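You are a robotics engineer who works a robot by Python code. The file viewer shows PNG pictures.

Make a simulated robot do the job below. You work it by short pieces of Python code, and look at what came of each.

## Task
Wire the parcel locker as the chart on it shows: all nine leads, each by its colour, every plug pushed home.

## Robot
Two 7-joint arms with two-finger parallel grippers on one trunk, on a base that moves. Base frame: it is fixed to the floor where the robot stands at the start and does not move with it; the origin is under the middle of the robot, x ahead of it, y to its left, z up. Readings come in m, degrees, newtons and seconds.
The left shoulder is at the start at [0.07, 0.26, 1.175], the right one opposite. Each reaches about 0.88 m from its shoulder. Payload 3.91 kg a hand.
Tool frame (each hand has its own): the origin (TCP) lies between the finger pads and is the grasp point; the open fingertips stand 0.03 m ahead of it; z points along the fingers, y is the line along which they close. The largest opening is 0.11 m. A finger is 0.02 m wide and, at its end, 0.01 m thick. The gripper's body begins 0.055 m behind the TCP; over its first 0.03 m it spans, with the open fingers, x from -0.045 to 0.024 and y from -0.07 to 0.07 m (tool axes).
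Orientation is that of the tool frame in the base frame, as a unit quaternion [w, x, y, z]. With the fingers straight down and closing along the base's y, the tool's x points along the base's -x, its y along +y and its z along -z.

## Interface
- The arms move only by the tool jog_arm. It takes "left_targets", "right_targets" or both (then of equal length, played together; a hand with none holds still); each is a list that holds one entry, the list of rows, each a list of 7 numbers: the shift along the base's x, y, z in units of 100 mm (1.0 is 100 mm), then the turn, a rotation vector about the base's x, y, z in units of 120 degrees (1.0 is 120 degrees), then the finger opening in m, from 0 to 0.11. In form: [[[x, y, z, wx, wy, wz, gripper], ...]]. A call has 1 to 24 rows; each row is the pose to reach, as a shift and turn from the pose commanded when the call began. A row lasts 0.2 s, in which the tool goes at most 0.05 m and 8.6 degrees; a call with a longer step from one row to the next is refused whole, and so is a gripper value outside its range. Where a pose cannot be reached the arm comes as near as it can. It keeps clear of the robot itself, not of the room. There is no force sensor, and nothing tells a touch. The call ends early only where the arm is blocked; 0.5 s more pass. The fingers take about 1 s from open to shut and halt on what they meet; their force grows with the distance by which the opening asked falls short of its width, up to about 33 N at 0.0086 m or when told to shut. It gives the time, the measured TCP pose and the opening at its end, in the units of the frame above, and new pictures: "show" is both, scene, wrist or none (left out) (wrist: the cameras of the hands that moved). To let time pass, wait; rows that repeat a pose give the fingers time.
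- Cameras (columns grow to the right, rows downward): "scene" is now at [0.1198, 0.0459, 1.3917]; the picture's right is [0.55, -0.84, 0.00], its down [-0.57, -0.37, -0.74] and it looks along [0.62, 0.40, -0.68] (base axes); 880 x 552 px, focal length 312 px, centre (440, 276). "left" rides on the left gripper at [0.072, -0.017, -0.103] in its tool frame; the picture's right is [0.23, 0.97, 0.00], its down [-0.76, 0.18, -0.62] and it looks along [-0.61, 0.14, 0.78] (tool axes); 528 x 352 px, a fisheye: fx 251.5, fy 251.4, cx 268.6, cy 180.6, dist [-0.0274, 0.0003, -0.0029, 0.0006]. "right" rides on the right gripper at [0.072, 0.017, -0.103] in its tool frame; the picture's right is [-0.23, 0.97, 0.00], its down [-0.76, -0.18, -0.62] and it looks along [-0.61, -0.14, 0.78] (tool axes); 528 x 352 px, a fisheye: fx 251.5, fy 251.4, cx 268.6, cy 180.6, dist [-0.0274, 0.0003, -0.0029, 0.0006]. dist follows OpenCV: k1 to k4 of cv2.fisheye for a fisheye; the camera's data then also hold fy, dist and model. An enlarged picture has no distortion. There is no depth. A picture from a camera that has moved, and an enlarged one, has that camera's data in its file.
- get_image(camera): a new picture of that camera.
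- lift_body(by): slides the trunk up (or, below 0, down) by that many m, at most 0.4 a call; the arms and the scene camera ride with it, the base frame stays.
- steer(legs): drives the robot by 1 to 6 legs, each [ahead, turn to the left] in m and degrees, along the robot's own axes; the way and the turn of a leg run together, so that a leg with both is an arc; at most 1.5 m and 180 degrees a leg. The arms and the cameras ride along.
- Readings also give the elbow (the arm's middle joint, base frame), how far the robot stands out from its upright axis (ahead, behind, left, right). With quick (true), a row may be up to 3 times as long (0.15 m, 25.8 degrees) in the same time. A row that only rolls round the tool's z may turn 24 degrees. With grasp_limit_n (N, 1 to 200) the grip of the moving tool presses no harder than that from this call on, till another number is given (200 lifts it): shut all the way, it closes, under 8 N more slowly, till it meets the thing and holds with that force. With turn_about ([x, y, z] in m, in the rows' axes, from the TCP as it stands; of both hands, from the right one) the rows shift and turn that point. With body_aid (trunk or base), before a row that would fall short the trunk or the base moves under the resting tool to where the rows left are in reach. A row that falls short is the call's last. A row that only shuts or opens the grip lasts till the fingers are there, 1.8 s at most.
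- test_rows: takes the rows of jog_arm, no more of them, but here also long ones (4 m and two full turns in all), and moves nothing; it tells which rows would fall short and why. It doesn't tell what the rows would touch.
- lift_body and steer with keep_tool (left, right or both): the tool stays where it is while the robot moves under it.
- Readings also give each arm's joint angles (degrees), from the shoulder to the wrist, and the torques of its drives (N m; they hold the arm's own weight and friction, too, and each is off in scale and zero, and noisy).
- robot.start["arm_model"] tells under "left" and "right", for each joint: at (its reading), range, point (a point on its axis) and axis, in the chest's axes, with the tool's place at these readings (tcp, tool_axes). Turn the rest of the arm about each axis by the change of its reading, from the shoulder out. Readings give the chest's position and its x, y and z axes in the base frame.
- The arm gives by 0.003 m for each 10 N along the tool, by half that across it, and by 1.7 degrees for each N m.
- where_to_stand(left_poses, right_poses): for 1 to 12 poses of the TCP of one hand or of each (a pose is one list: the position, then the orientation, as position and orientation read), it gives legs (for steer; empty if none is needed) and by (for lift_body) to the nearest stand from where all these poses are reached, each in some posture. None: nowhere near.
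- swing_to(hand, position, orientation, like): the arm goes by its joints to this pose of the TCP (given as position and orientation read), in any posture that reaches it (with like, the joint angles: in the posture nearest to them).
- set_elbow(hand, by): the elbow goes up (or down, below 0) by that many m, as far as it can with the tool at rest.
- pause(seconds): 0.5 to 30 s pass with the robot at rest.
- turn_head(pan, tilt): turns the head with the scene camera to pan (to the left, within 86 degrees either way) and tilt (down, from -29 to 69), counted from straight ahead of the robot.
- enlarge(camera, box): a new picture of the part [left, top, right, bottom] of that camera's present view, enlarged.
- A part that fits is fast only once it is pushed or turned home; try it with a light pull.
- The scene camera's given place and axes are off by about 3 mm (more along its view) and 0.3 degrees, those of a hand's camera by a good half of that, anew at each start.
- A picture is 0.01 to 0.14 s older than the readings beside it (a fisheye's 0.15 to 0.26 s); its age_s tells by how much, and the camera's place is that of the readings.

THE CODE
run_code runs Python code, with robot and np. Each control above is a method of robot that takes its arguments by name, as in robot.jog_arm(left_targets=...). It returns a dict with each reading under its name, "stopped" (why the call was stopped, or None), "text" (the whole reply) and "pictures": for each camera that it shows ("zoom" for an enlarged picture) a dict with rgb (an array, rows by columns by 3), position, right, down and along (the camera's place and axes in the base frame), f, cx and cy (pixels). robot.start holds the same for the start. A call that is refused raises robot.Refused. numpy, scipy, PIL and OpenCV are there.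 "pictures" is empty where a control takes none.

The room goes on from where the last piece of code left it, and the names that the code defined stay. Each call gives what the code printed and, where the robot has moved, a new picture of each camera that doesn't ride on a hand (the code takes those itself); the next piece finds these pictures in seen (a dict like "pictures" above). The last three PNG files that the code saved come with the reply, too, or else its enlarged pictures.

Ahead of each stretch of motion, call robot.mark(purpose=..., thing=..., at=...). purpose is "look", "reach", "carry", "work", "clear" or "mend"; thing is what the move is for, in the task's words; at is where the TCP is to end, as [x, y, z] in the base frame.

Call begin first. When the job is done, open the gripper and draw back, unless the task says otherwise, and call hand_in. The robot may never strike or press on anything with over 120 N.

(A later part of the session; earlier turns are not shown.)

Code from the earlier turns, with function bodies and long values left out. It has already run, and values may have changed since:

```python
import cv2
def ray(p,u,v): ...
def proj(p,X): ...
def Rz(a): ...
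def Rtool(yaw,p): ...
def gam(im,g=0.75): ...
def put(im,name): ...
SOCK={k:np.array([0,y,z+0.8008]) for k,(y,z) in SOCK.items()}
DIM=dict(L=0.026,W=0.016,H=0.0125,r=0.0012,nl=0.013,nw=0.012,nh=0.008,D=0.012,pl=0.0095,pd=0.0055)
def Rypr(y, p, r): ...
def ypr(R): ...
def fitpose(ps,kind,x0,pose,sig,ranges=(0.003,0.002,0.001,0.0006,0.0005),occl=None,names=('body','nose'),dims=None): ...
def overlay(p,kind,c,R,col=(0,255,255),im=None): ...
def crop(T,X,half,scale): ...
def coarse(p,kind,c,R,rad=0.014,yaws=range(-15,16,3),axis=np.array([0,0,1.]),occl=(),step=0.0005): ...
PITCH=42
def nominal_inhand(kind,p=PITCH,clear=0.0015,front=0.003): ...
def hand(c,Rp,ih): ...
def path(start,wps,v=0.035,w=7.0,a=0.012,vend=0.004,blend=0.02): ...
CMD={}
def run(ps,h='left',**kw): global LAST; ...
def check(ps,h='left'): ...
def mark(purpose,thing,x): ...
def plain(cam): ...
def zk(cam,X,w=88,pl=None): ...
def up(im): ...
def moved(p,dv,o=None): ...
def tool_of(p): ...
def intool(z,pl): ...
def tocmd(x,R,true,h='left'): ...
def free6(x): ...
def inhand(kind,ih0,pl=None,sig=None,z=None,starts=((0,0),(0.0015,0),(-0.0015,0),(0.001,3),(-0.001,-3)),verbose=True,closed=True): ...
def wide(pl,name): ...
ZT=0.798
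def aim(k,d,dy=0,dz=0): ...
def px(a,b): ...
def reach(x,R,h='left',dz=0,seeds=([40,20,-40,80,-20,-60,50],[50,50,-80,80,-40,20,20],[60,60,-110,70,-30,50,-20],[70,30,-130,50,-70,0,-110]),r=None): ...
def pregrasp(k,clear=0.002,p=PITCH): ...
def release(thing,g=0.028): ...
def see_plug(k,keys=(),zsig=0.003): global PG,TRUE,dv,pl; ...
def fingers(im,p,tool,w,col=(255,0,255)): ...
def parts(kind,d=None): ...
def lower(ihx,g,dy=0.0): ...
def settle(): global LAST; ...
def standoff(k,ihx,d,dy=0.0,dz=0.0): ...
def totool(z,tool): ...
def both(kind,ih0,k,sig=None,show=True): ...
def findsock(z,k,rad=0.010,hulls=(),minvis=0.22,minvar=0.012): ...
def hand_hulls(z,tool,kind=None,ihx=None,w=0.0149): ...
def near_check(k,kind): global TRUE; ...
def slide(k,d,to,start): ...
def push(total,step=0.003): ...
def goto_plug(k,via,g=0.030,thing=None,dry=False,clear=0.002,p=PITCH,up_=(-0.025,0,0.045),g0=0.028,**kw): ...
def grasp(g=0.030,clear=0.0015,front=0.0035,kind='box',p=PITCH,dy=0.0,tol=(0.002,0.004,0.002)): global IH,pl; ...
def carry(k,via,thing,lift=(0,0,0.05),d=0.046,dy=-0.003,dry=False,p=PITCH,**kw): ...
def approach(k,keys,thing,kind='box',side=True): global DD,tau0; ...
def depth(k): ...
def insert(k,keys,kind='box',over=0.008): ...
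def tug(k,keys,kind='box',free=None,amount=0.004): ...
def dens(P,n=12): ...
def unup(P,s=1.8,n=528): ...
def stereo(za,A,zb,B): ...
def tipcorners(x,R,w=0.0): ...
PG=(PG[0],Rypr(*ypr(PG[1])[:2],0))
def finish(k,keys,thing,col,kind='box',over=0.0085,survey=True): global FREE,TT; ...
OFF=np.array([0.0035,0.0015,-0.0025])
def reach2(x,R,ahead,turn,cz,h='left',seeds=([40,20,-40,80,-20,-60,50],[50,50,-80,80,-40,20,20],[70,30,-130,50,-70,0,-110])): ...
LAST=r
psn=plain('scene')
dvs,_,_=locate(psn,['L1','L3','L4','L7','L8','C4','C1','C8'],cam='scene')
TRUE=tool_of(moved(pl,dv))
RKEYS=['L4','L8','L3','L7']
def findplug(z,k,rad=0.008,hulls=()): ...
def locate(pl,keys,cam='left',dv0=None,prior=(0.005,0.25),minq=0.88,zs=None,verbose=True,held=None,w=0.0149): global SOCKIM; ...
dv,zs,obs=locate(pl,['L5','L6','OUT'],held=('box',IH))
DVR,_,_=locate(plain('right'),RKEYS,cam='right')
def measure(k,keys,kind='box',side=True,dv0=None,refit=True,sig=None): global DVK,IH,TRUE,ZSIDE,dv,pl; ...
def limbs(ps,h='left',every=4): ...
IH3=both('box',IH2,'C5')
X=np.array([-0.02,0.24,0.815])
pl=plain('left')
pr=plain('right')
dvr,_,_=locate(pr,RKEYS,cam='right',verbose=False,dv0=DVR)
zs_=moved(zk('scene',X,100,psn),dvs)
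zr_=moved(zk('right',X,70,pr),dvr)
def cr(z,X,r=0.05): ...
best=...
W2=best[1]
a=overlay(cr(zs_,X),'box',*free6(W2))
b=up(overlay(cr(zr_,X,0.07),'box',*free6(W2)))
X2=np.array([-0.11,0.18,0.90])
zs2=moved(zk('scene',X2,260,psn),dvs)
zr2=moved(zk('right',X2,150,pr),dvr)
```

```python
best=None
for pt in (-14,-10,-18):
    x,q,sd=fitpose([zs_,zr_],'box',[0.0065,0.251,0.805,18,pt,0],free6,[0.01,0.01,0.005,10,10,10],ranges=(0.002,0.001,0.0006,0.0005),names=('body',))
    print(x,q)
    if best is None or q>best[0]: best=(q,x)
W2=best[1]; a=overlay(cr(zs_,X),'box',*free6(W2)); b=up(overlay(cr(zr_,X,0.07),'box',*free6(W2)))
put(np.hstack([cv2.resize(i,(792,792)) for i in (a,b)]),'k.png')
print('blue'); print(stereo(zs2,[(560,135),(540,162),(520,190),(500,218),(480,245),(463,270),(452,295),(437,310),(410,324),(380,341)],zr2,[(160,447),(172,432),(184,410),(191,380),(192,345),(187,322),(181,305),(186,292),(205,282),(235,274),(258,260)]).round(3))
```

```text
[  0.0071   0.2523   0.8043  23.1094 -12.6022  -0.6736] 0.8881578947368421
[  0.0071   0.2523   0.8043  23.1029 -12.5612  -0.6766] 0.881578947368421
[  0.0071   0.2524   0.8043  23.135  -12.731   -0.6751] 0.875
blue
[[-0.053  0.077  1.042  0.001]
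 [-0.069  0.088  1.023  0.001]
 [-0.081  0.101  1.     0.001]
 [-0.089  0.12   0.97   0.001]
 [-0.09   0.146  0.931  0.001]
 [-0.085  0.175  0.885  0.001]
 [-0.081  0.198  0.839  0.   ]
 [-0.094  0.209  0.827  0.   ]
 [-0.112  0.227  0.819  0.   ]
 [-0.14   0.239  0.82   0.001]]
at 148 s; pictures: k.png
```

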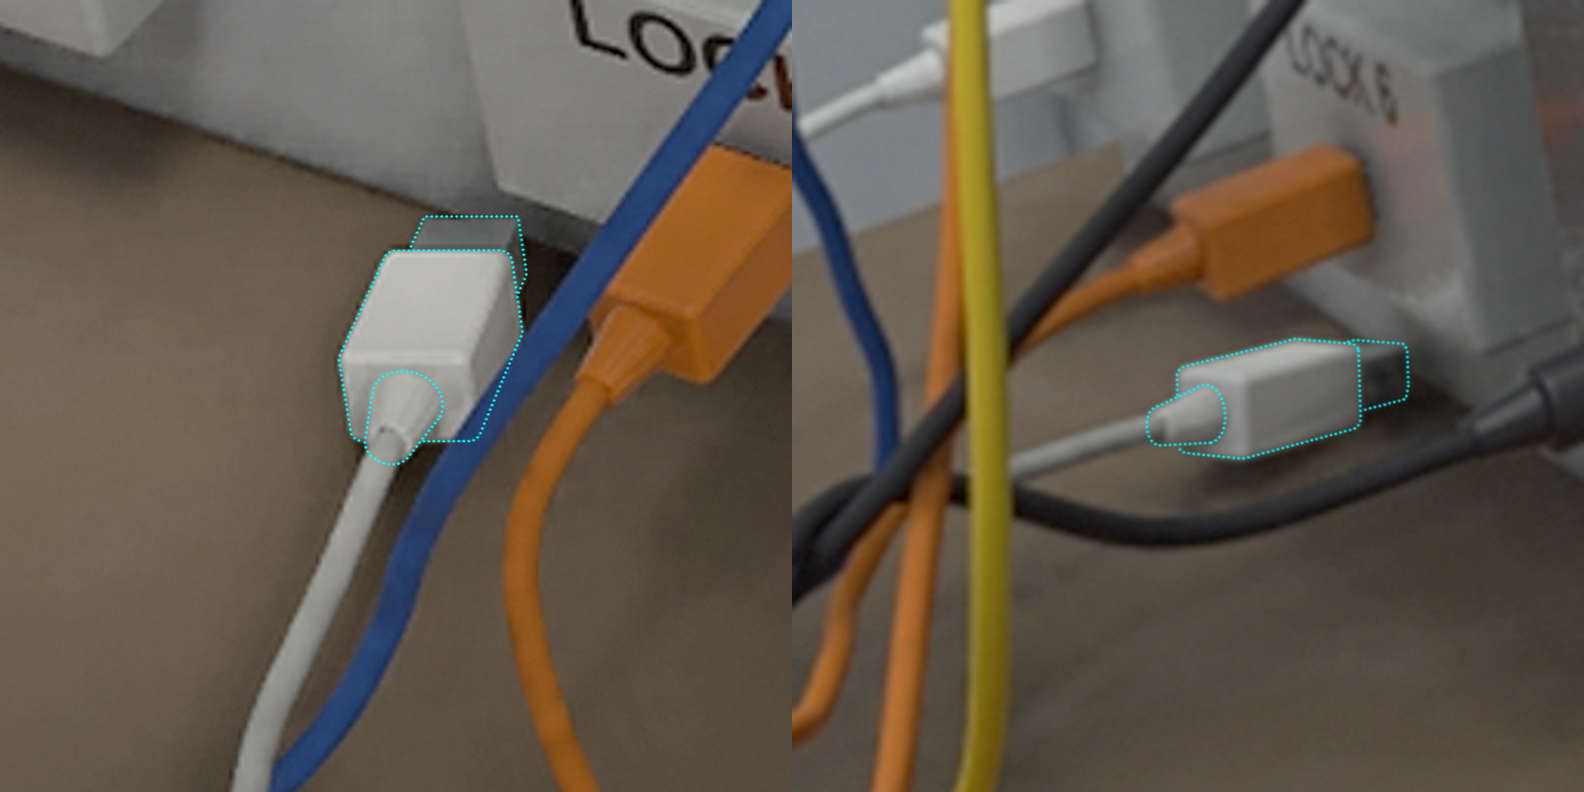

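```python
BLUE=np.array([[-0.037,0.078,1.043],[-0.053,0.077,1.042],[-0.069,0.088,1.023],[-0.081,0.101,1.0],[-0.089,0.12,0.97],[-0.09,0.146,0.931],[-0.085,0.175,0.885],[-0.081,0.198,0.839],[-0.094,0.209,0.827],[-0.112,0.227,0.819],[-0.14,0.239,0.82]])
def dense(P,n=12): return np.vstack([a+(b-a)*np.linspace(0,1,n)[:,None] for a,b in zip(P,P[1:])])
def boxd(p,lo,hi): return np.linalg.norm(np.maximum(np.maximum(np.array(lo)-p,p-np.array(hi)),0),axis=1)
def gaps(x,R,g,pts):
    p=(pts-x)@R; q=p.copy(); q[:,1]=np.abs(q[:,1])
    d={'finger':boxd(q,[-0.01,g/2,-0.055],[0.01,g/2+0.0155,0.03]),'rail':boxd(p,[-0.045,-RAIL,-0.085],[0.024,RAIL,-0.055]),
       'body':np.hypot(np.maximum(np.hypot(p[:,0]+0.003,p[:,1])-0.043,0),np.maximum(np.maximum(p[:,2]+0.085,-0.24-p[:,2]),0)),
       'cam':np.minimum(np.maximum(np.linalg.norm(p-[0.079,-0.018,-0.112],axis=1)-0.024,0),boxd(p,[0.03,-0.03,-0.145],[0.08,0.0,-0.12]))}
    return {k:round(float(v.min())*1000) for k,v in d.items()}
pt=intool(pl,pl)
for u,v in ((163,140),(200,222),(915,235),(858,328)):
    o,d=ray(pt,528-u/2,352-v/2); print((o+d*(0.024-o[0])/d[0]).round(3))
RAIL=0.066
ORA=np.array([[x,0.195+y,0.851+z] for x in (0,-0.013,-0.026) for y in (-0.008,0.008) for z in (-0.0065,0.0065)]+[[-0.037,0.198,0.851],[-0.05,0.195,0.848]])
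FACE=np.array([[0,y,z] for y in np.arange(0.15,0.242,0.003) for z in np.arange(0.835,0.89,0.003)]+[[0.016,y,z] for y in np.arange(0.1,0.35,0.004) for z in np.arange(0.8,1.0,0.004)])
def grasp_pose(c,Rp,yaw,p=PITCH,clear=0.0015,front=0.0045,zt=None):
    """tool pose over a plug that may be tipped or skewed: the fingers straddle the middle of its body"""
    mid=c+Rp@[-0.014,0,0]; c0=mid+Rz(yaw)@[0.014,0,0]; c0[2]=(ZT if zt is None else zt)+DIM['H']/2
    return hand(c0,Rz(yaw),nominal_inhand('box',p=p,clear=clear,front=front))
for yw in (8,12,16,20):
    x,R=grasp_pose(*free6(W2),yw); xp=x+[0,0,0.014]-R[:,2]*0.014
    print(yw,x.round(3),'blue',gaps(x,R,0.026,dense(BLUE)),'pre',gaps(xp,R,0.026,dense(BLUE)),'\n   orange',gaps(x,R,0.026,ORA),'face',gaps(x,R,0.026,FACE))
```

```text
[ 0.024  0.054 -0.077]
[ 0.024  0.053 -0.059]
[ 0.024 -0.055 -0.076]
[ 0.024 -0.056 -0.059]
8 [-0.023  0.244  0.828] blue {'finger': 29, 'rail': 0, 'body': 18, 'cam': 27} pre {'finger': 33, 'rail': 0, 'body': 29, 'cam': 50} 
   orange {'finger': 12, 'rail': 18, 'body': 48, 'cam': 81} face {'finger': 8, 'rail': 20, 'body': 55, 'cam': 121}
12 [-0.023  0.243  0.828] blue {'finger': 28, 'rail': 0, 'body': 13, 'cam': 33} pre {'finger': 31, 'rail': 0, 'body': 23, 'cam': 51} 
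   orange {'finger': 10, 'rail': 16, 'body': 46, 'cam': 77} face {'finger': 6, 'rail': 16, 'body': 54, 'cam': 117}
16 [-0.023  0.242  0.828] blue {'finger': 29, 'rail': 2, 'body': 8, 'cam': 31} pre {'finger': 29, 'rail': 0, 'body': 18, 'cam': 43} 
   orange {'finger': 8, 'rail': 14, 'body': 44, 'cam': 73} face {'finger': 5, 'rail': 13, 'body': 52, 'cam': 113}
20 [-0.022  0.241  0.828] blue {'finger': 31, 'rail': 5, 'body': 4, 'cam': 24} pre {'finger': 29, 'rail': 3, 'body': 13, 'cam': 35} 
   orange {'finger': 6, 'rail': 13, 'body': 43, 'cam': 70} face {'finger': 3, 'rail': 10, 'body': 49, 'cam': 109}
at 148 s; pictures: none, as the robot has not moved
```

```python
RAIL=0.058
def plan(via,end,g,g0=0.028,up_=(-0.025,0,0.045),**kw):
    x0,R0_,_=CMD['left']
    wps=([(x0+up_,R0_,g0)] if up_ is not None else [])+[(np.array(v[0],float),Rtool(v[1],v[2] if len(v)>2 else PITCH),g) for v in via]+[(end[0],end[1],g)]
    ps=path((x0,R0_,g0),wps,**{**dict(blend=0.03,v=0.04,w=8.0),**kw}); check(ps); limbs(ps); return ps
xg,Rg=grasp_pose(*free6(W2),17); xp=xg+[0,0,0.014]-Rg[:,2]*0.014-OFF
ps=plan([((-0.075,0.19,1.075),4),((-0.048,0.258,0.93),17)],(xp,Rg),0.026)
for x,R,g in ps: print(x,gaps(x+OFF,R,g,dense(BLUE)),min(gaps(x+OFF,R,g,ORA).values()),min(gaps(x+OFF,R,g,FACE).values()))
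print(gaps(xg,Rg,0.026,dense(BLUE)))
```

```text
rows 15 max err 0.0001 min margin 28 end q [ 22.  53. -26.  63. -25. -28.  75.]
every row is in reach
shoulder [-0.6  -0.07  1.33] elbow end [-0.44  0.2   1.11] max x -0.4 wrist end [-0.16  0.2   1.  ] max x -0.16
[-0.0434  0.076   1.0752] {'finger': 16, 'rail': 68, 'body': 98, 'cam': 109} 203 64
[-0.0525  0.0763  1.0915] {'finger': 22, 'rail': 87, 'body': 116, 'cam': 125} 218 82
[-0.0636  0.0847  1.1073] {'finger': 34, 'rail': 106, 'body': 135, 'cam': 143} 231 102
[-0.0682  0.1163  1.0998] {'finger': 29, 'rail': 103, 'body': 133, 'cam': 141} 217 99
[-0.0714  0.1512  1.0881] {'finger': 49, 'rail': 97, 'body': 130, 'cam': 142} 202 92
[-0.0736  0.184   1.0739] {'finger': 73, 'rail': 96, 'body': 132, 'cam': 144} 188 82
[-0.0695  0.2038  1.0455] {'finger': 81, 'rail': 82, 'body': 117, 'cam': 130} 158 60
[-0.0633  0.2194  1.0124] {'finger': 82, 'rail': 68, 'body': 102, 'cam': 112} 125 44
[-0.0572  0.2349  0.9793] {'finger': 80, 'rail': 58, 'body': 89, 'cam': 96} 91 37
[-0.051   0.2498  0.9462] {'finger': 77, 'rail': 50, 'body': 79, 'cam': 82} 62 29
[-0.0453  0.2529  0.914 ] {'finger': 65, 'rail': 36, 'body': 61, 'cam': 67} 38 10
[-0.0408  0.2465  0.8883] {'finger': 49, 'rail': 19, 'body': 42, 'cam': 55} 21 3
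[-0.0376  0.2415  0.8699] {'finger': 36, 'rail': 7, 'body': 28, 'cam': 49} 12 1
[-0.0357  0.2384  0.8589] {'finger': 31, 'rail': 1, 'body': 19, 'cam': 43} 9 0
[-0.0351  0.2375  0.8554] {'finger': 29, 'rail': 1, 'body': 17, 'cam': 41} 8 0
{'finger': 29, 'rail': 3, 'body': 7, 'cam': 30}
at 148 s; pictures: scene
```

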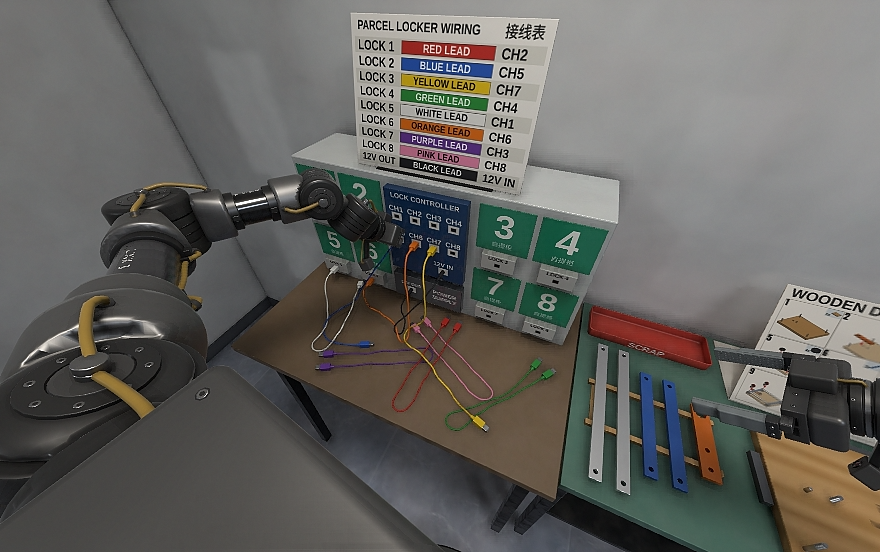

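```python
for u,v in ((345,163),(419,185),(349,198),(420,216)):
    o,d=ray(zs2,u,v); print((o-d*o[0]/d[0]-SOCK['L5']).round(4))
c_=cr(zs_,X); o,d=ray(c_,500*c_['rgb'].shape[1]/792,188*c_['rgb'].shape[0]/792); print('L6 corner',(o-d*o[0]/d[0]).round(4))
xp=xg+np.array([-0.021,0.001,0.020])-OFF
ps=plan([((-0.078,0.19,1.075),4),((-0.058,0.262,0.92),17)],(xp,Rg),0.026)
for x,R,g in ps[8:]: print(x,gaps(x+OFF,R,g,dense(BLUE)),min(gaps(x+OFF,R,g,ORA).values()),min(gaps(x+OFF,R,g,FACE).values()))
for t in (0.25,0.5,0.75,1): x=xp+OFF+(xg-xp-OFF)*t; print(x.round(3),gaps(x,Rg,0.026,dense(BLUE)),min(gaps(x,Rg,0.026,ORA).values()),min(gaps(x,Rg,0.026,FACE).values()))
```

```text
[0.     0.038  0.0249]
[ 0.     -0.0507  0.0271]
[ 0.      0.048  -0.0247]
[ 0.     -0.0414 -0.0167]
L6 corner [0.     0.2351 0.8344]
rows 15 max err 0.0001 min margin 28 end q [ 19.  54. -26.  65. -24. -28.  77.]
every row is in reach
shoulder [-0.6  -0.07  1.33] elbow end [-0.45  0.21  1.12] max x -0.4 wrist end [-0.17  0.2   0.99] max x -0.17
[-0.0652  0.236   0.9761] {'finger': 76, 'rail': 58, 'body': 91, 'cam': 102} 89 45
[-0.0609  0.2514  0.9423] {'finger': 73, 'rail': 49, 'body': 81, 'cam': 90} 60 39
[-0.0564  0.2575  0.91  ] {'finger': 63, 'rail': 36, 'body': 65, 'cam': 78} 39 19
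[-0.0524  0.2512  0.8841] {'finger': 46, 'rail': 17, 'body': 46, 'cam': 67} 26 14
[-0.0495  0.2456  0.8656] {'finger': 34, 'rail': 3, 'body': 32, 'cam': 60} 20 11
[-0.0477  0.2423  0.8545] {'finger': 27, 'rail': 0, 'body': 23, 'cam': 54} 16 10
[-0.0472  0.2412  0.851 ] {'finger': 24, 'rail': 0, 'body': 20, 'cam': 52} 15 9
[-0.038  0.242  0.843] {'finger': 24, 'rail': 0, 'body': 16, 'cam': 47} 13 8
[-0.033  0.242  0.838] {'finger': 25, 'rail': 0, 'body': 12, 'cam': 41} 11 7
[-0.028  0.242  0.833] {'finger': 26, 'rail': 0, 'body': 9, 'cam': 35} 9 6
[-0.023  0.242  0.828] {'finger': 29, 'rail': 3, 'body': 7, 'cam': 30} 8 4
at 148 s; pictures: scene
```

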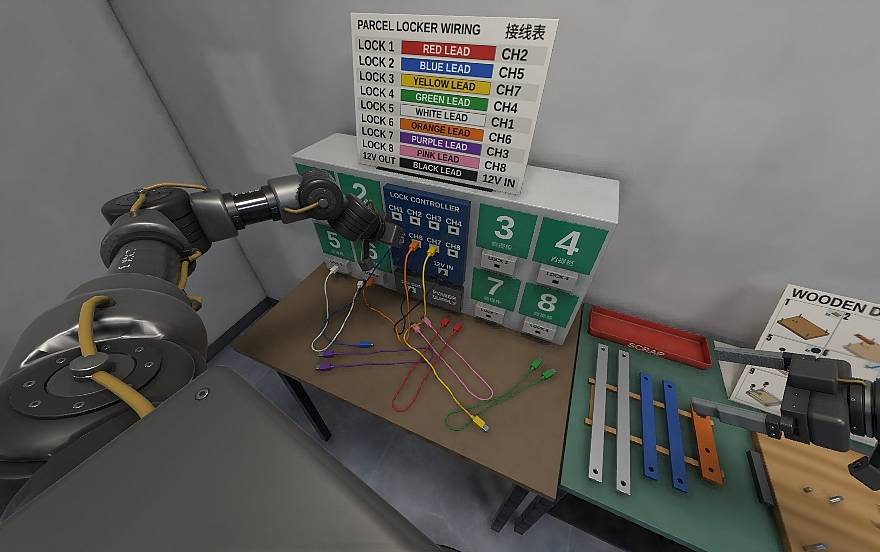

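```python
FACE=np.array([[0,y,z] for y in np.arange(0.155,0.2361,0.003) for z in np.arange(0.8344,0.88,0.003)]+[[0.016,y,z] for y in np.arange(0.1,0.35,0.004) for z in np.arange(0.8,1.0,0.004)])
xp=xg+np.array([-0.016,0.006,0.022])-OFF
print(gaps(xp+OFF,Rg,0.026,dense(BLUE)),gaps(xp+OFF,Rg,0.026,FACE))
release('blue lead')
ps=plan([((-0.078,0.19,1.075),4),((-0.056,0.264,0.92),17)],(xp,Rg),0.025)
mark('reach','white lead',xg); run(ps); settle()
def see6(x0,keys=(),dv0=None):
    """a tipped plug relative to the hand"""
    global pl,TRUE,PG,dv
    pl=plain('left'); dv=np.zeros(6)
    if keys: dv,_,_=locate(pl,list(keys),w=LAST['left_gripper_width'])
    TRUE=tool_of(moved(pl,dv)); c,R=free6(x0)
    z=moved(zk('left',c+R@[-0.012,0,0.002]-dv[:3],88,pl),dv)
    c,R=coarse(z,'box',c,R,0.010,range(-6,7,2))
    x6,q6,sd6=fitpose([z],'box',[*c,*ypr(R)],free6,[0.005,0.005,0.003,5,5,5],ranges=(0.002,0.001,0.0005,0.0003,0.0003),names=('body',))
    print(x6,round(q6,2),'sd',sd6.round(4),'was',x0)
    PG=free6(x6); im=cv2.resize(up(overlay(z,'box',*PG)),(704,704))
    put(np.hstack([cv2.resize(up(gam(pl['rgb'])),None,fx=2,fy=2,interpolation=cv2.INTER_CUBIC),im]),'g.png'); return x6
W2h=see6(W2)
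```

```text
{'finger': 31, 'rail': 0, 'body': 24, 'cam': 51} {'finger': 4, 'rail': 41, 'body': 74, 'cam': 134}
t=148.9 rows=1 off=[ 1.4 -1.5  0.3] rot=[ 0.39 -0.15  0.21] w=0.0279 q=[69.2, 70.0, -74.0, 102.5, -49.4, -33.5, 115.9] cz=1.3257
rows 15 max err 0.0001 min margin 28 end q [ 21.  54. -26.  62. -25. -27.  76.]
every row is in reach
shoulder [-0.6  -0.07  1.33] elbow end [-0.44  0.2   1.12] max x -0.4 wrist end [-0.16  0.21  0.99] max x -0.16
t=152.2 rows=15 off=[ 2.4 -0.9  0.9] rot=[0.36 0.23 0.22] w=0.0251 q=[48.1, 62.6, -84.2, 62.9, -13.8, -18.5, 107.6] cz=1.3268
  settled t=152.7 off=[ 2.5 -1.1  0.5] w=0.0251
[  0.0064   0.2503   0.8064  23.3842 -12.8105   0.0742] 0.84 sd [0.0008 0.0003 0.0003 0.2852 0.3306 0.4204] was [  0.0071   0.2523   0.8043  23.1094 -12.6022  -0.6736]
at 153 s; pictures: scene, g.png
```

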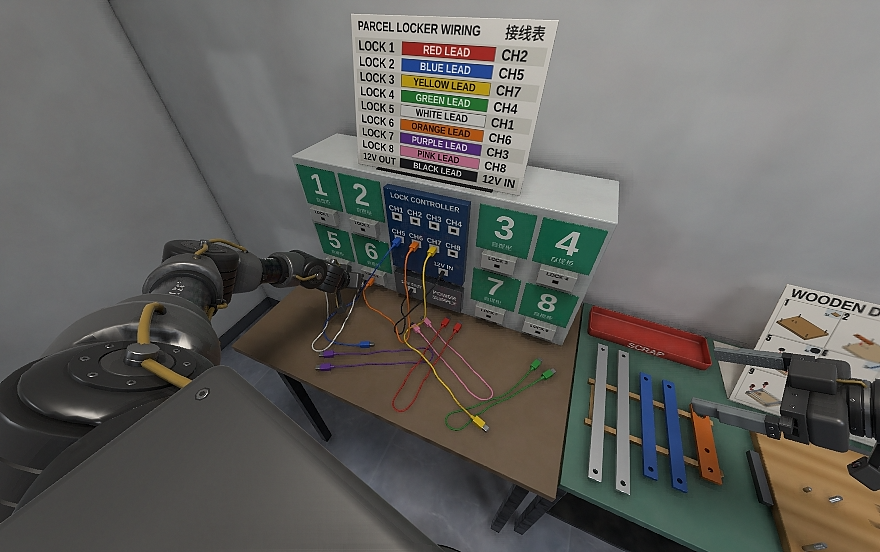

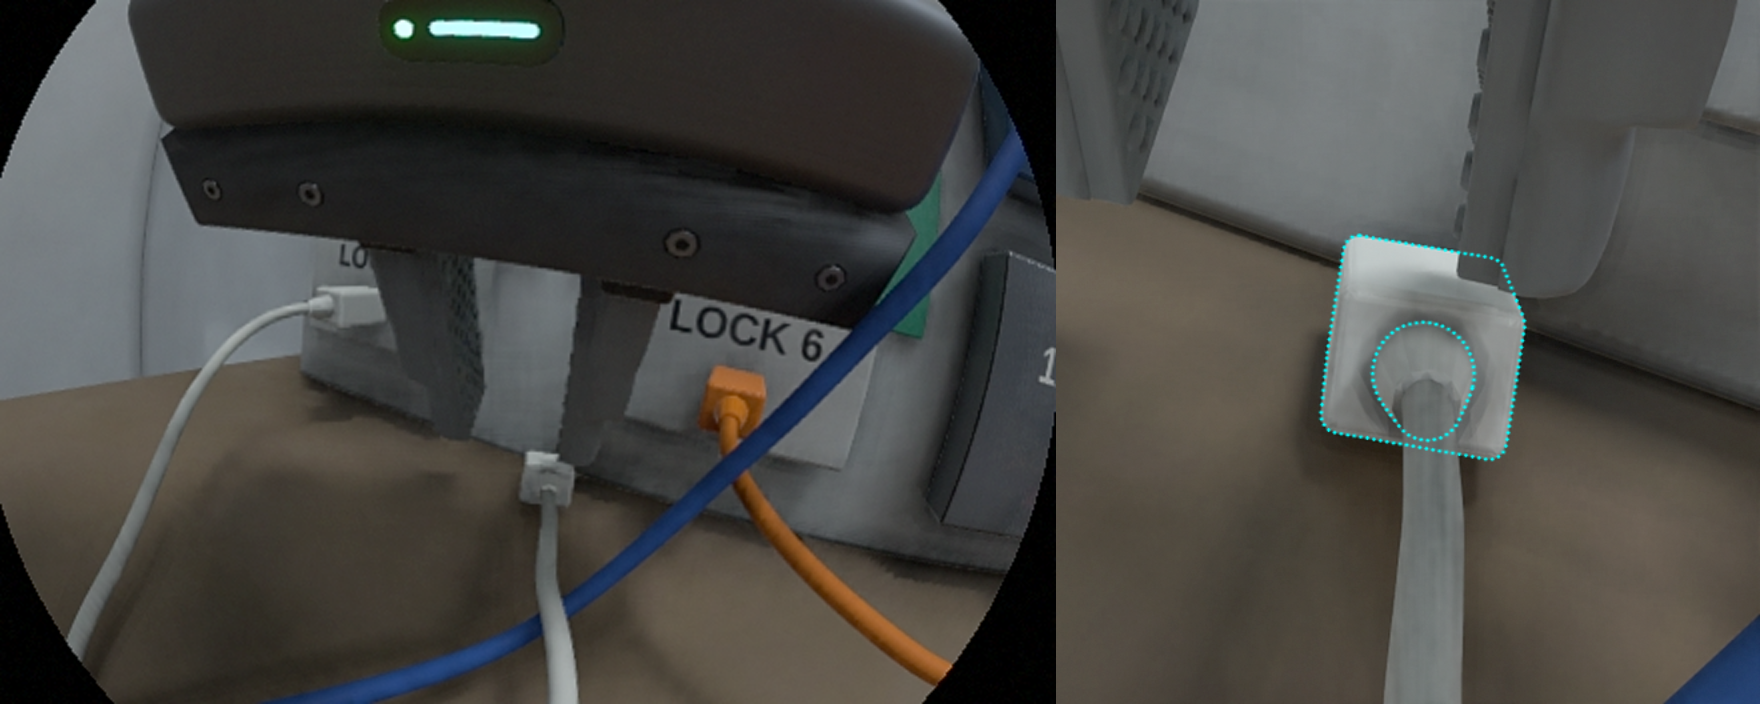

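```python
xg2,Rg2=grasp_pose(*PG,18,zt=W2h[2]-0.0063); xc,Rc=tocmd(xg2,Rg2,TRUE)
xm=xc+Rz(22)@np.array([-0.009,0,0.018]); print(xc-CMD['left'][0],xm-CMD['left'][0])
ih0=(Rg2.T@(PG[0]-xg2),Rg2.T@PG[1])
run(path(CMD['left'],[(xm,Rc,0.025),(xc,Rc,0.025)],v=0.012,a=0.007,vend=0.003,blend=0.004)); settle()
pl=plain('left'); ih1,z,im=inhand('box',ih0,pl,closed=False,starts=((0,0),(0.0015,0),(-0.0015,0))); put(im,'h.png')
print(ih1[0]*1000, ypr(Rtool(0,42)@ih1[1]), nominal_inhand('box',front=0.0045)[0]*1000)
```

```text
[ 0.0156 -0.0066 -0.0224] [ 0.0073 -0.01   -0.0044]
t=154.0 rows=5 off=[ 3.3  0.2 -1.1] rot=[0.04 0.13 0.18] w=0.0251 q=[47.4, 57.0, -83.5, 54.1, -12.9, -15.7, 107.1] cz=1.3268
  settled t=154.5 off=[ 3.1  0.3 -1.1] w=0.0251
  in hand: d mm [-0.54  0.02  0.92] ypr [ 1.7   1.1  -0.12] q 0.92 sd [0.46 0.14 0.06] [0.34 0.22 0.36] others [0.92, 0.92, 0.5]
[-7.7364  1.273  38.1476] [  7.1171 -11.6997   0.3354] [-7.7351  0.     39.2406]
at 155 s; pictures: scene, h.png
```

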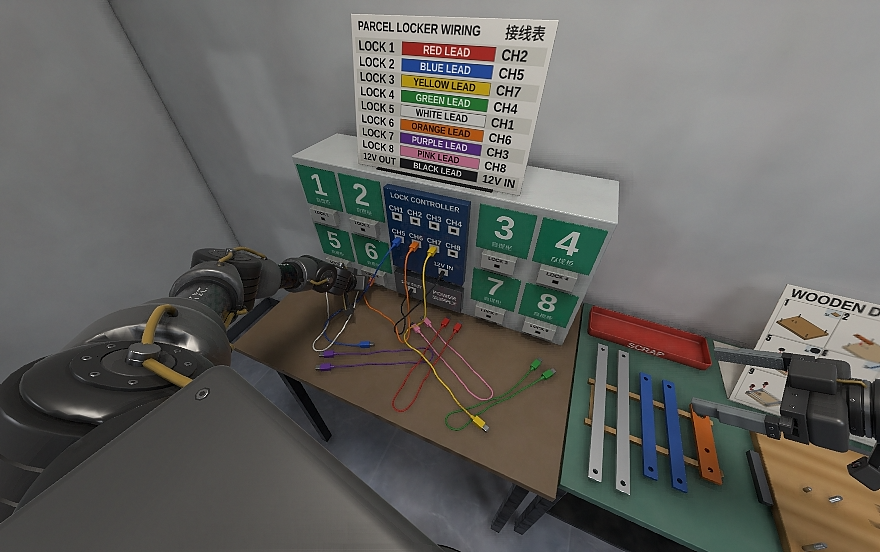

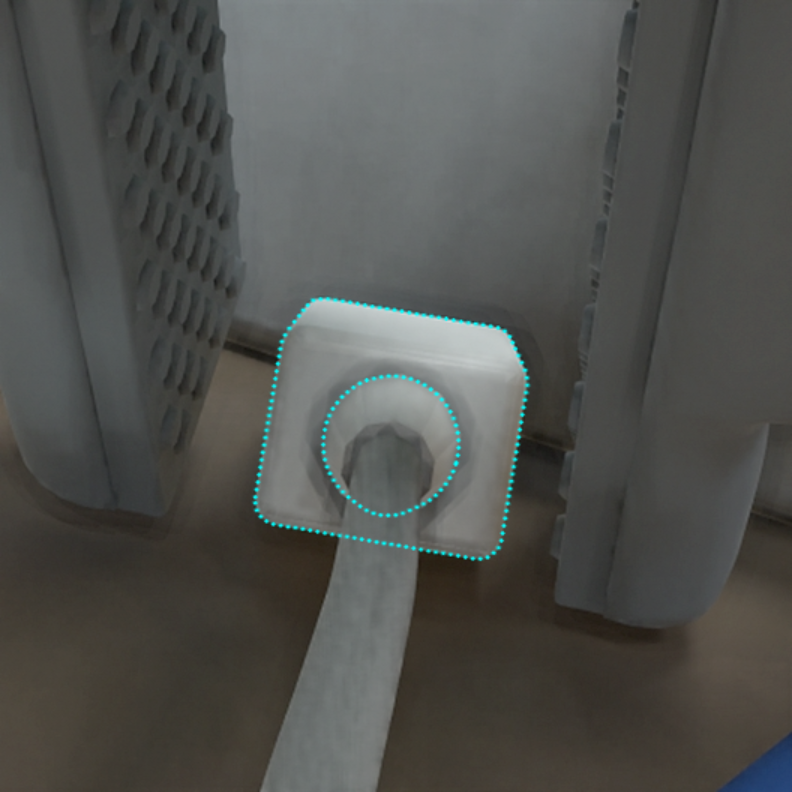

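```python
x0,R0_,_=CMD['left']; run([(x0,R0_,0.0)]); settle()
Rt=Rtool(0,42); c_=ih1[0].copy(); c_[1]=-0.0003
pl=plain('left'); IH,z,im2=inhand('box',(c_,Rt.T@Rypr(0.5,-11.7,0)),pl,sig=(0.0006,0.0008,0.002,1.0,3,0.5),starts=((0,0),(0.001,0),(0,3))); put(im2,'h.png')
print(IH[0]*1000, ypr(Rt@IH[1]))
```

```text
t=155.1 rows=1 off=[ 1.5  0.6 -0.4] rot=[0.04 0.13 0.18] w=0.015 q=[47.4, 57.1, -83.4, 54.3, -13.0, -15.8, 107.1] cz=1.3268
  settled t=155.6 off=[ 1.5  0.7 -0.5] w=0.015
  in hand: d mm [ 0.05 -0.07 -0.6 ] ypr [-0.69 -0.17 -0.66] q 0.81 sd [0.56 0.27 0.08] [0.64 0.25 0.38] others [0.77, 0.77, 0.69]
[-7.2857 -0.3687 38.5415] [ -0.2071 -11.8688  -0.8009]
at 156 s; pictures: scene, h.png
```

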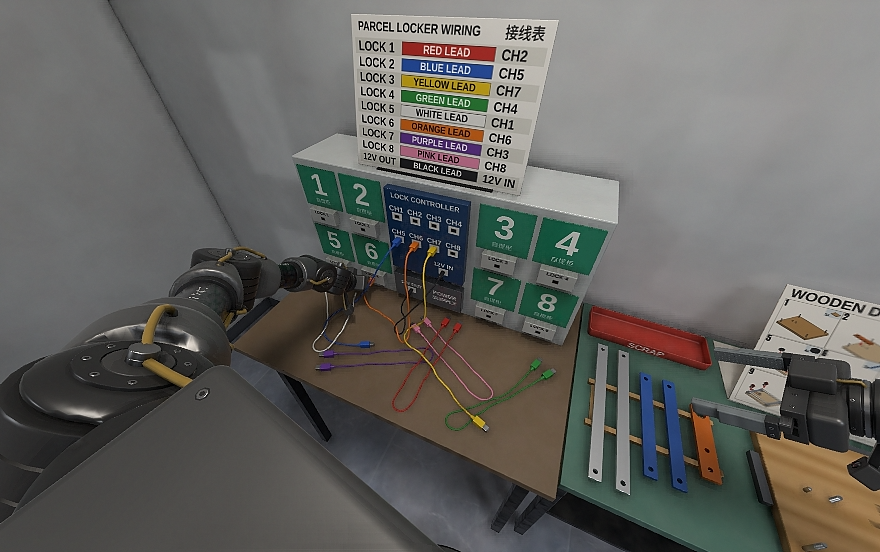

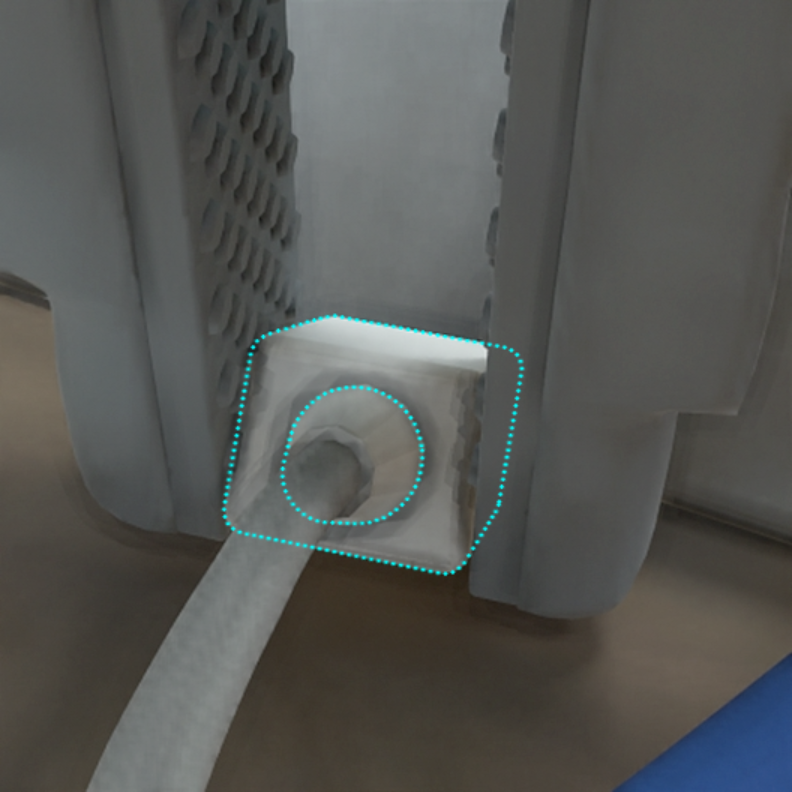

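```python
def plan_carry(k,via,lift,d=0.046,dy=-0.003,**kw):
    xs_,Rs_=standoff(k,IH,d,dy); x0,R0_,_=CMD['left']
    wps=[(x0+lift,R0_,0.0)]+[(np.array(v[0],float),Rtool(v[1],v[2] if len(v)>2 else PITCH),0.0) for v in via]+[(xs_,Rs_,0.0)]
    ps=path(CMD['left'],wps,**{**dict(blend=0.03,v=0.04,w=8.0),**kw}); check(ps); limbs(ps); return ps
def go_carry(k,ps,thing):
    mark('carry',thing,standoff(k,IH,0)[0]); run(ps); settle(); wide(plain('left'),'a.png')
ps=plan_carry('C1',[((-0.075,0.265,0.96),8,46),((-0.09,0.17,1.095),2,52)],np.array([-0.035,0.02,0.03]),blend=0.02)
for x,R,g in ps: print(x,'nose',(x+OFF+R@(IH[0]+IH[1]@[0.013,0,0])).round(3),gaps(x+OFF,R,0.015,dense(BLUE)),min(gaps(x+OFF,R,0.015,FACE).values()))
```

```text
rows 15 max err 0.0001 min margin 24 end q [ 60.  79. -60. 120. -49. -42. 120.]
every row is in reach
shoulder [-0.6  -0.07  1.33] elbow end [-0.45  0.27  1.29] max x -0.39 wrist end [-0.24  0.07  1.24] max x -0.15
[-0.0321  0.2427  0.8354] nose [0.013 0.257 0.806] {'finger': 29, 'rail': 0, 'body': 11, 'cam': 36} 8
[-0.0455  0.2504  0.8469] nose [-0.     0.265  0.818] {'finger': 35, 'rail': 0, 'body': 25, 'cam': 51} 11
[-0.0619  0.2595  0.8687] nose [-0.016  0.273  0.84 ] {'finger': 48, 'rail': 18, 'body': 49, 'cam': 69} 28
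[-0.0676  0.262   0.9056] nose [-0.02   0.273  0.878] {'finger': 65, 'rail': 42, 'body': 73, 'cam': 95} 35
[-0.0727  0.264   0.943 ] nose [-0.024  0.273  0.917] {'finger': 82, 'rail': 66, 'body': 99, 'cam': 115} 53
[-0.0769  0.2532  0.9767] nose [-0.028  0.26   0.952] {'finger': 88, 'rail': 79, 'body': 112, 'cam': 126} 58
[-0.0803  0.2316  1.0075] nose [-0.03   0.237  0.983] {'finger': 86, 'rail': 82, 'body': 116, 'cam': 131} 62
[-0.0837  0.21    1.0382] nose [-0.033  0.215  1.015] {'finger': 84, 'rail': 89, 'body': 124, 'cam': 137} 71
[-0.0871  0.1884  1.0689] nose [-0.036  0.192  1.047] {'finger': 79, 'rail': 100, 'body': 136, 'cam': 146} 91
[-0.0895  0.1641  1.0962] nose [-0.038  0.167  1.075] {'finger': 70, 'rail': 113, 'body': 148, 'cam': 154} 110
[-0.088   0.1318  1.1097] nose [-0.036  0.134  1.089] {'finger': 53, 'rail': 119, 'body': 150, 'cam': 154} 118
[-0.0866  0.1062  1.1196] nose [-0.035  0.108  1.1  ] {'finger': 51, 'rail': 125, 'body': 154, 'cam': 156} 125
[-0.0857  0.0879  1.1266] nose [-0.034  0.09   1.107] {'finger': 57, 'rail': 129, 'body': 157, 'cam': 159} 130
[-0.0851  0.077   1.1308] nose [-0.033  0.079  1.111] {'finger': 62, 'rail': 132, 'body': 160, 'cam': 162} 133
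[-0.0849  0.0735  1.1321] nose [-0.033  0.075  1.113] {'finger': 63, 'rail': 133, 'body': 160, 'cam': 163} 134
at 156 s; pictures: scene
```

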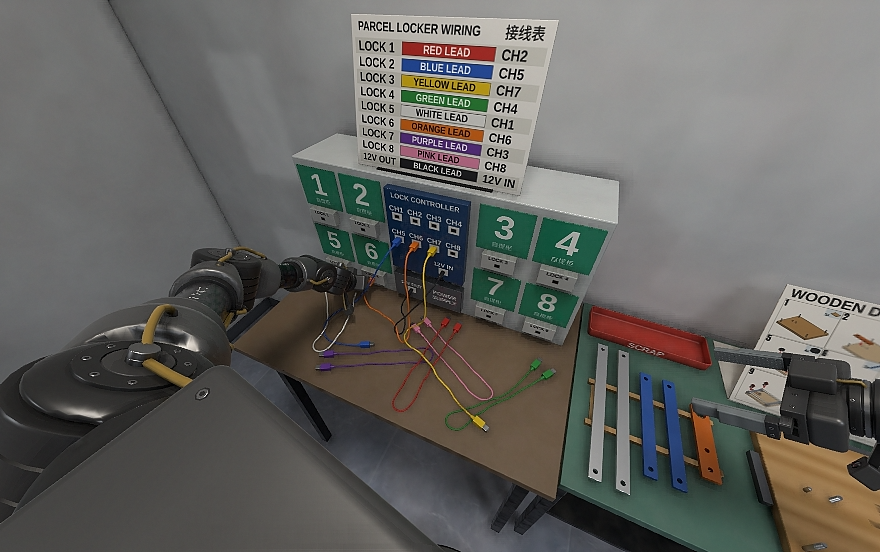

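```python
go_carry('C1',ps,'white lead')
IH2=measure('C1',['C1','C2','C3','C4','L2','L1','L3','C8']); IH3=both('box',IH2,'C1')
```

```text
t=159.0 rows=15 off=[2.5 0.4 0.4] rot=[0.24 0.45 0.26] w=0.015 q=[64.1, 78.3, -65.4, 118.8, -48.0, -41.8, 120.0] cz=1.3322
  settled t=159.5 off=[ 1.7  0.2 -0.7] w=0.015
  in hand: d mm [-0.07 -0.33 -0.02] ypr [ 0.16 -0.05 -0.01] q 0.77 sd [0.3  0.14 0.07] [0.28 0.22 0.27] others [0.71]
  skip C1 0.81
  loc mm [ 1.49  0.95 -1.96] deg [-0.03  0.03 -0.02] sd [0.34 0.31 0.73] [0.03 0.2  0.05]
  res {'C2': [-0.0, -0.04, 0.99], 'C3': [0.02, 0.02, 0.99], 'C4': [-0.02, -0.01, 0.99], 'L2': [-0.01, -0.01, 0.99], 'L1': [0.02, 0.05, 0.99], 'L3': [0.01, 0.04, 0.99], 'C8': [-0.01, 0.0, 0.99]}
true-cmd [ 5.75  1.8  -1.91] [0.11 0.28 0.09]
PLUG - SOCKET mm [-43.9   -2.93   0.4 ] ypr [ 0.25 -0.32  0.11] torques [13.73, 6.19, 6.36, 0.31, 1.06, -0.42, -0.08]
  starts [(0.75, np.float64(-0.9)), (0.75, np.float64(-0.8)), (0.68, np.float64(3.1))]
  both: d mm [-0.85 -0.15  0.06] [ 0.11 -0.23 -0.  ] sd [0.22 0.16 0.07] PLUG - SOCKET mm [-44.76  -3.09   0.46] ypr [ 0.36 -0.55  0.11]
at 159 s; pictures: scene, a.png, m.png
```

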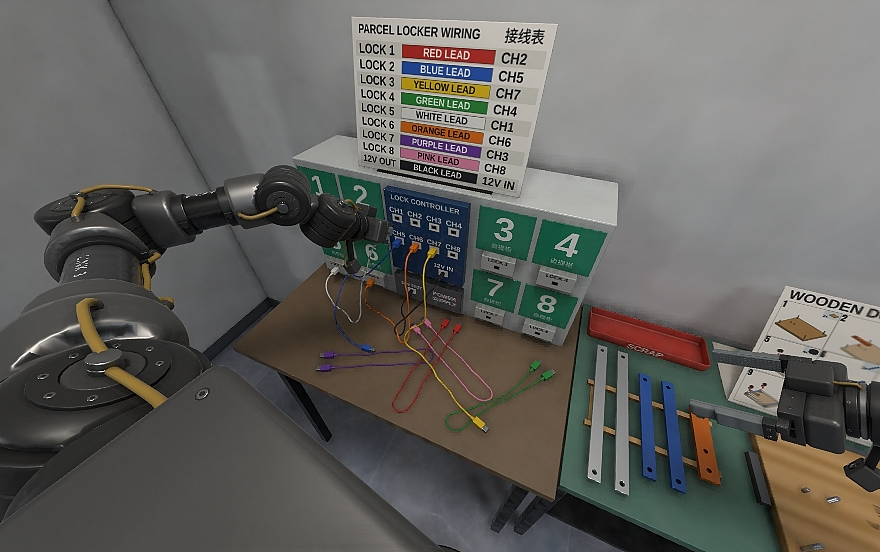

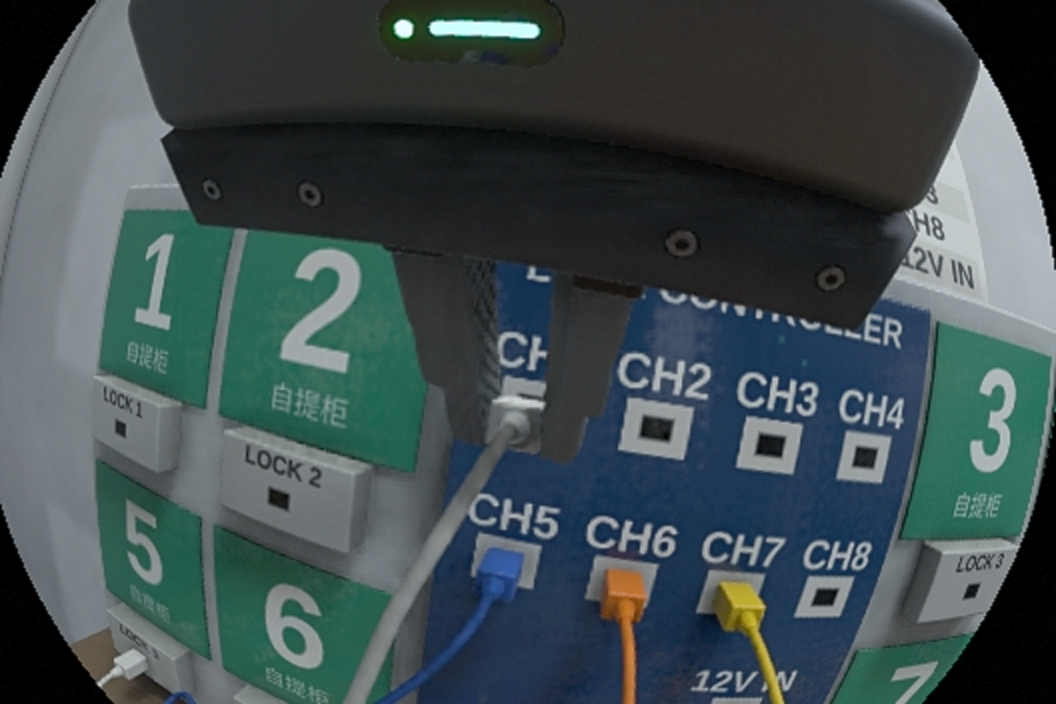

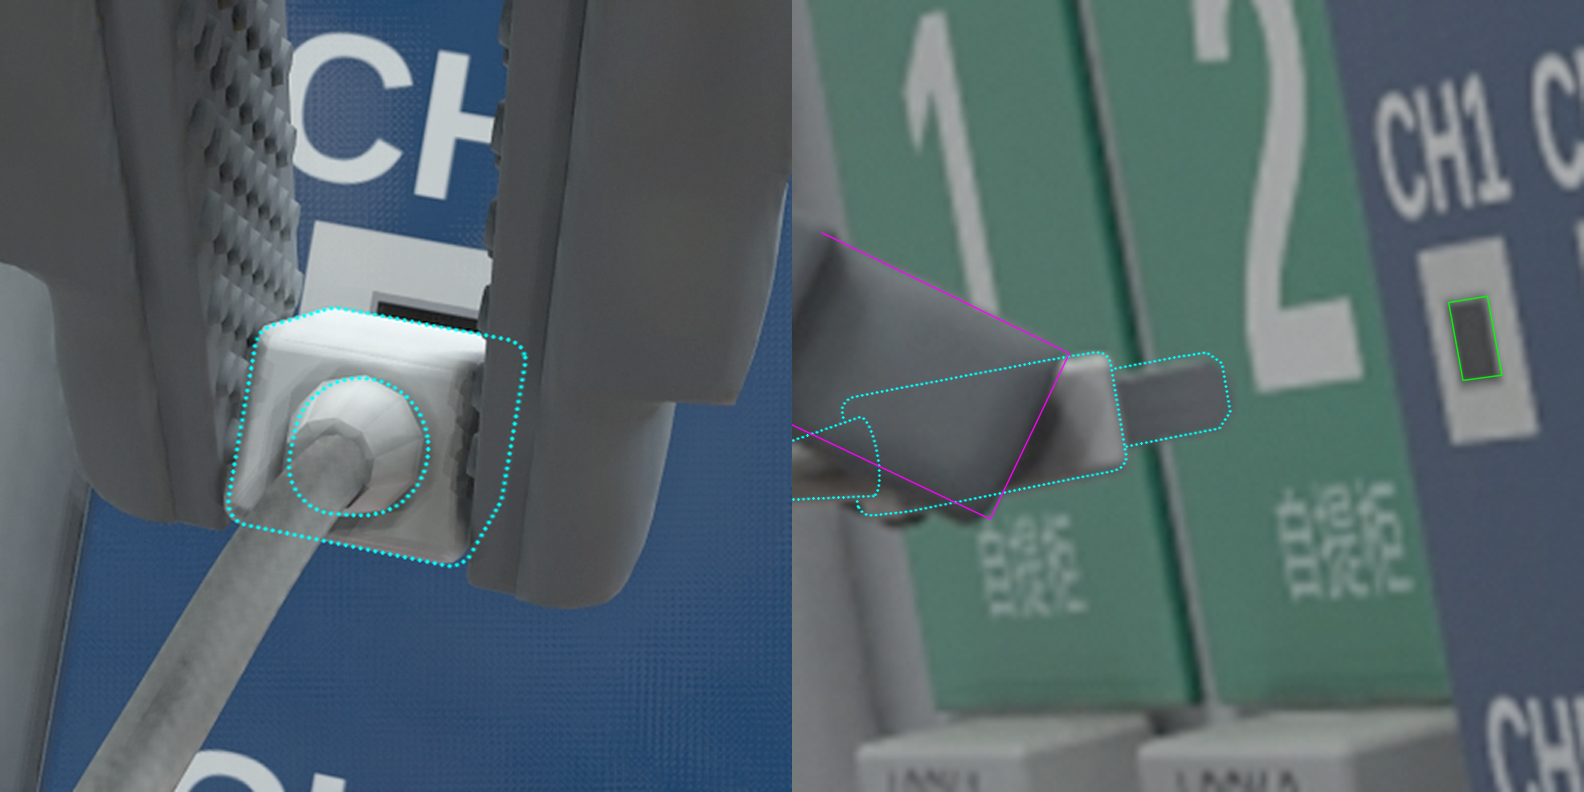

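```python
IH=IH3
print(finish('C1',['C2','C3','C4','L2','L1','C8'],'white lead','white'))
```

```text
t=160.8 rows=5 off=[2.8 0.6 1. ] rot=[ 0.27 -0.02  0.1 ] w=0.015 q=[69.5, 76.4, -70.9, 113.4, -44.4, -39.4, 116.1] cz=1.3236
  settled t=161.3 off=[2.8 0.8 0.9] w=0.015
  loc mm [ 0.97 -0.42 -2.67] deg [-0.08  0.07 -0.01] sd [0.28 0.21 0.58] [0.03 0.19 0.05]
  res {'C2': [0.0, -0.02, 0.99], 'C3': [0.02, 0.05, 0.99], 'C4': [-0.02, 0.04, 0.99], 'L2': [-0.01, 0.03, 0.99], 'L1': [0.01, 0.06, 0.99], 'C8': [-0.03, 0.05, 1.0]}
true-cmd [ 5.36  1.88 -1.62] [ 0.16 -0.07 -0.02]
PLUG - SOCKET mm [-16.28   0.03   0.5 ] ypr [-0.11  0.35  0.04] torques [14.84, 4.64, 6.58, 0.46, 1.03, -0.46, -0.03]
  socket seen at [ 0.  -0.7  2.9] match 0.9
t=163.3 rows=9 off=[-4.9  1.   0.4] rot=[ 0.13  0.58 -0.01] w=0.015 q=[70.1, 73.8, -70.2, 108.5, -45.7, -37.3, 114.6] cz=1.3244
  settled t=163.8 off=[-4.9  1.   0.5] w=0.015
push N [16.5  3.  -1.1]
  loc mm [ 2.91  0.54 -1.96] deg [0.   0.02 0.03] sd [0.27 0.19 0.51] [0.03 0.18 0.05]
  res {'C2': [0.0, -0.01, 0.99], 'C3': [-0.03, -0.0, 0.99], 'C4': [-0.03, 0.02, 0.99], 'L2': [0.01, 0.03, 0.99], 'L1': [0.01, 0.02, 0.99], 'C8': [-0.01, 0.06, 0.99]}
true-cmd [-3.35  1.83 -1.47] [ 0.1   0.53 -0.18]
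PLUG - SOCKET mm [-0.39 -0.17 -0.21] ypr [-0.16 -0.6  -0.06] torques [20.65, 3.2, 8.85, -3.84, 2.49, -1.63, -0.03]
t=164.8 rows=3 off=[ 5.8 -1.3  0.6] rot=[ 0.2  -0.36  0.45] w=0.015 q=[69.4, 74.6, -70.1, 110.4, -44.6, -39.0, 115.1] cz=1.326
  settled t=165.3 off=[ 5.8 -1.3  0.6] w=0.015
push N [-6.  -2.6 -0.5]
  loc mm [ 1.6   0.17 -3.13] deg [-0.05  0.06 -0.04] sd [0.27 0.19 0.51] [0.03 0.18 0.05]
  res {'C2': [-0.0, -0.01, 0.99], 'C3': [0.01, 0.05, 0.99], 'C4': [-0.0, 0.06, 0.99], 'L2': [0.01, -0.01, 0.99], 'L1': [-0.01, 0.08, 0.99], 'C8': [-0.0, 0.03, 0.99]}
true-cmd [ 8.98  1.5  -2.11] [ 0.13 -0.38  0.27]
PLUG - SOCKET mm [-0.51 -0.22 -0.3 ] ypr [ 0.29  0.3  -0.03] torques [13.04, 4.3, 5.33, 2.5, 0.49, 0.53, -0.13]
moved in the pull mm -0.12
True
at 165 s; pictures: scene, n.png, m.png, top.png
```

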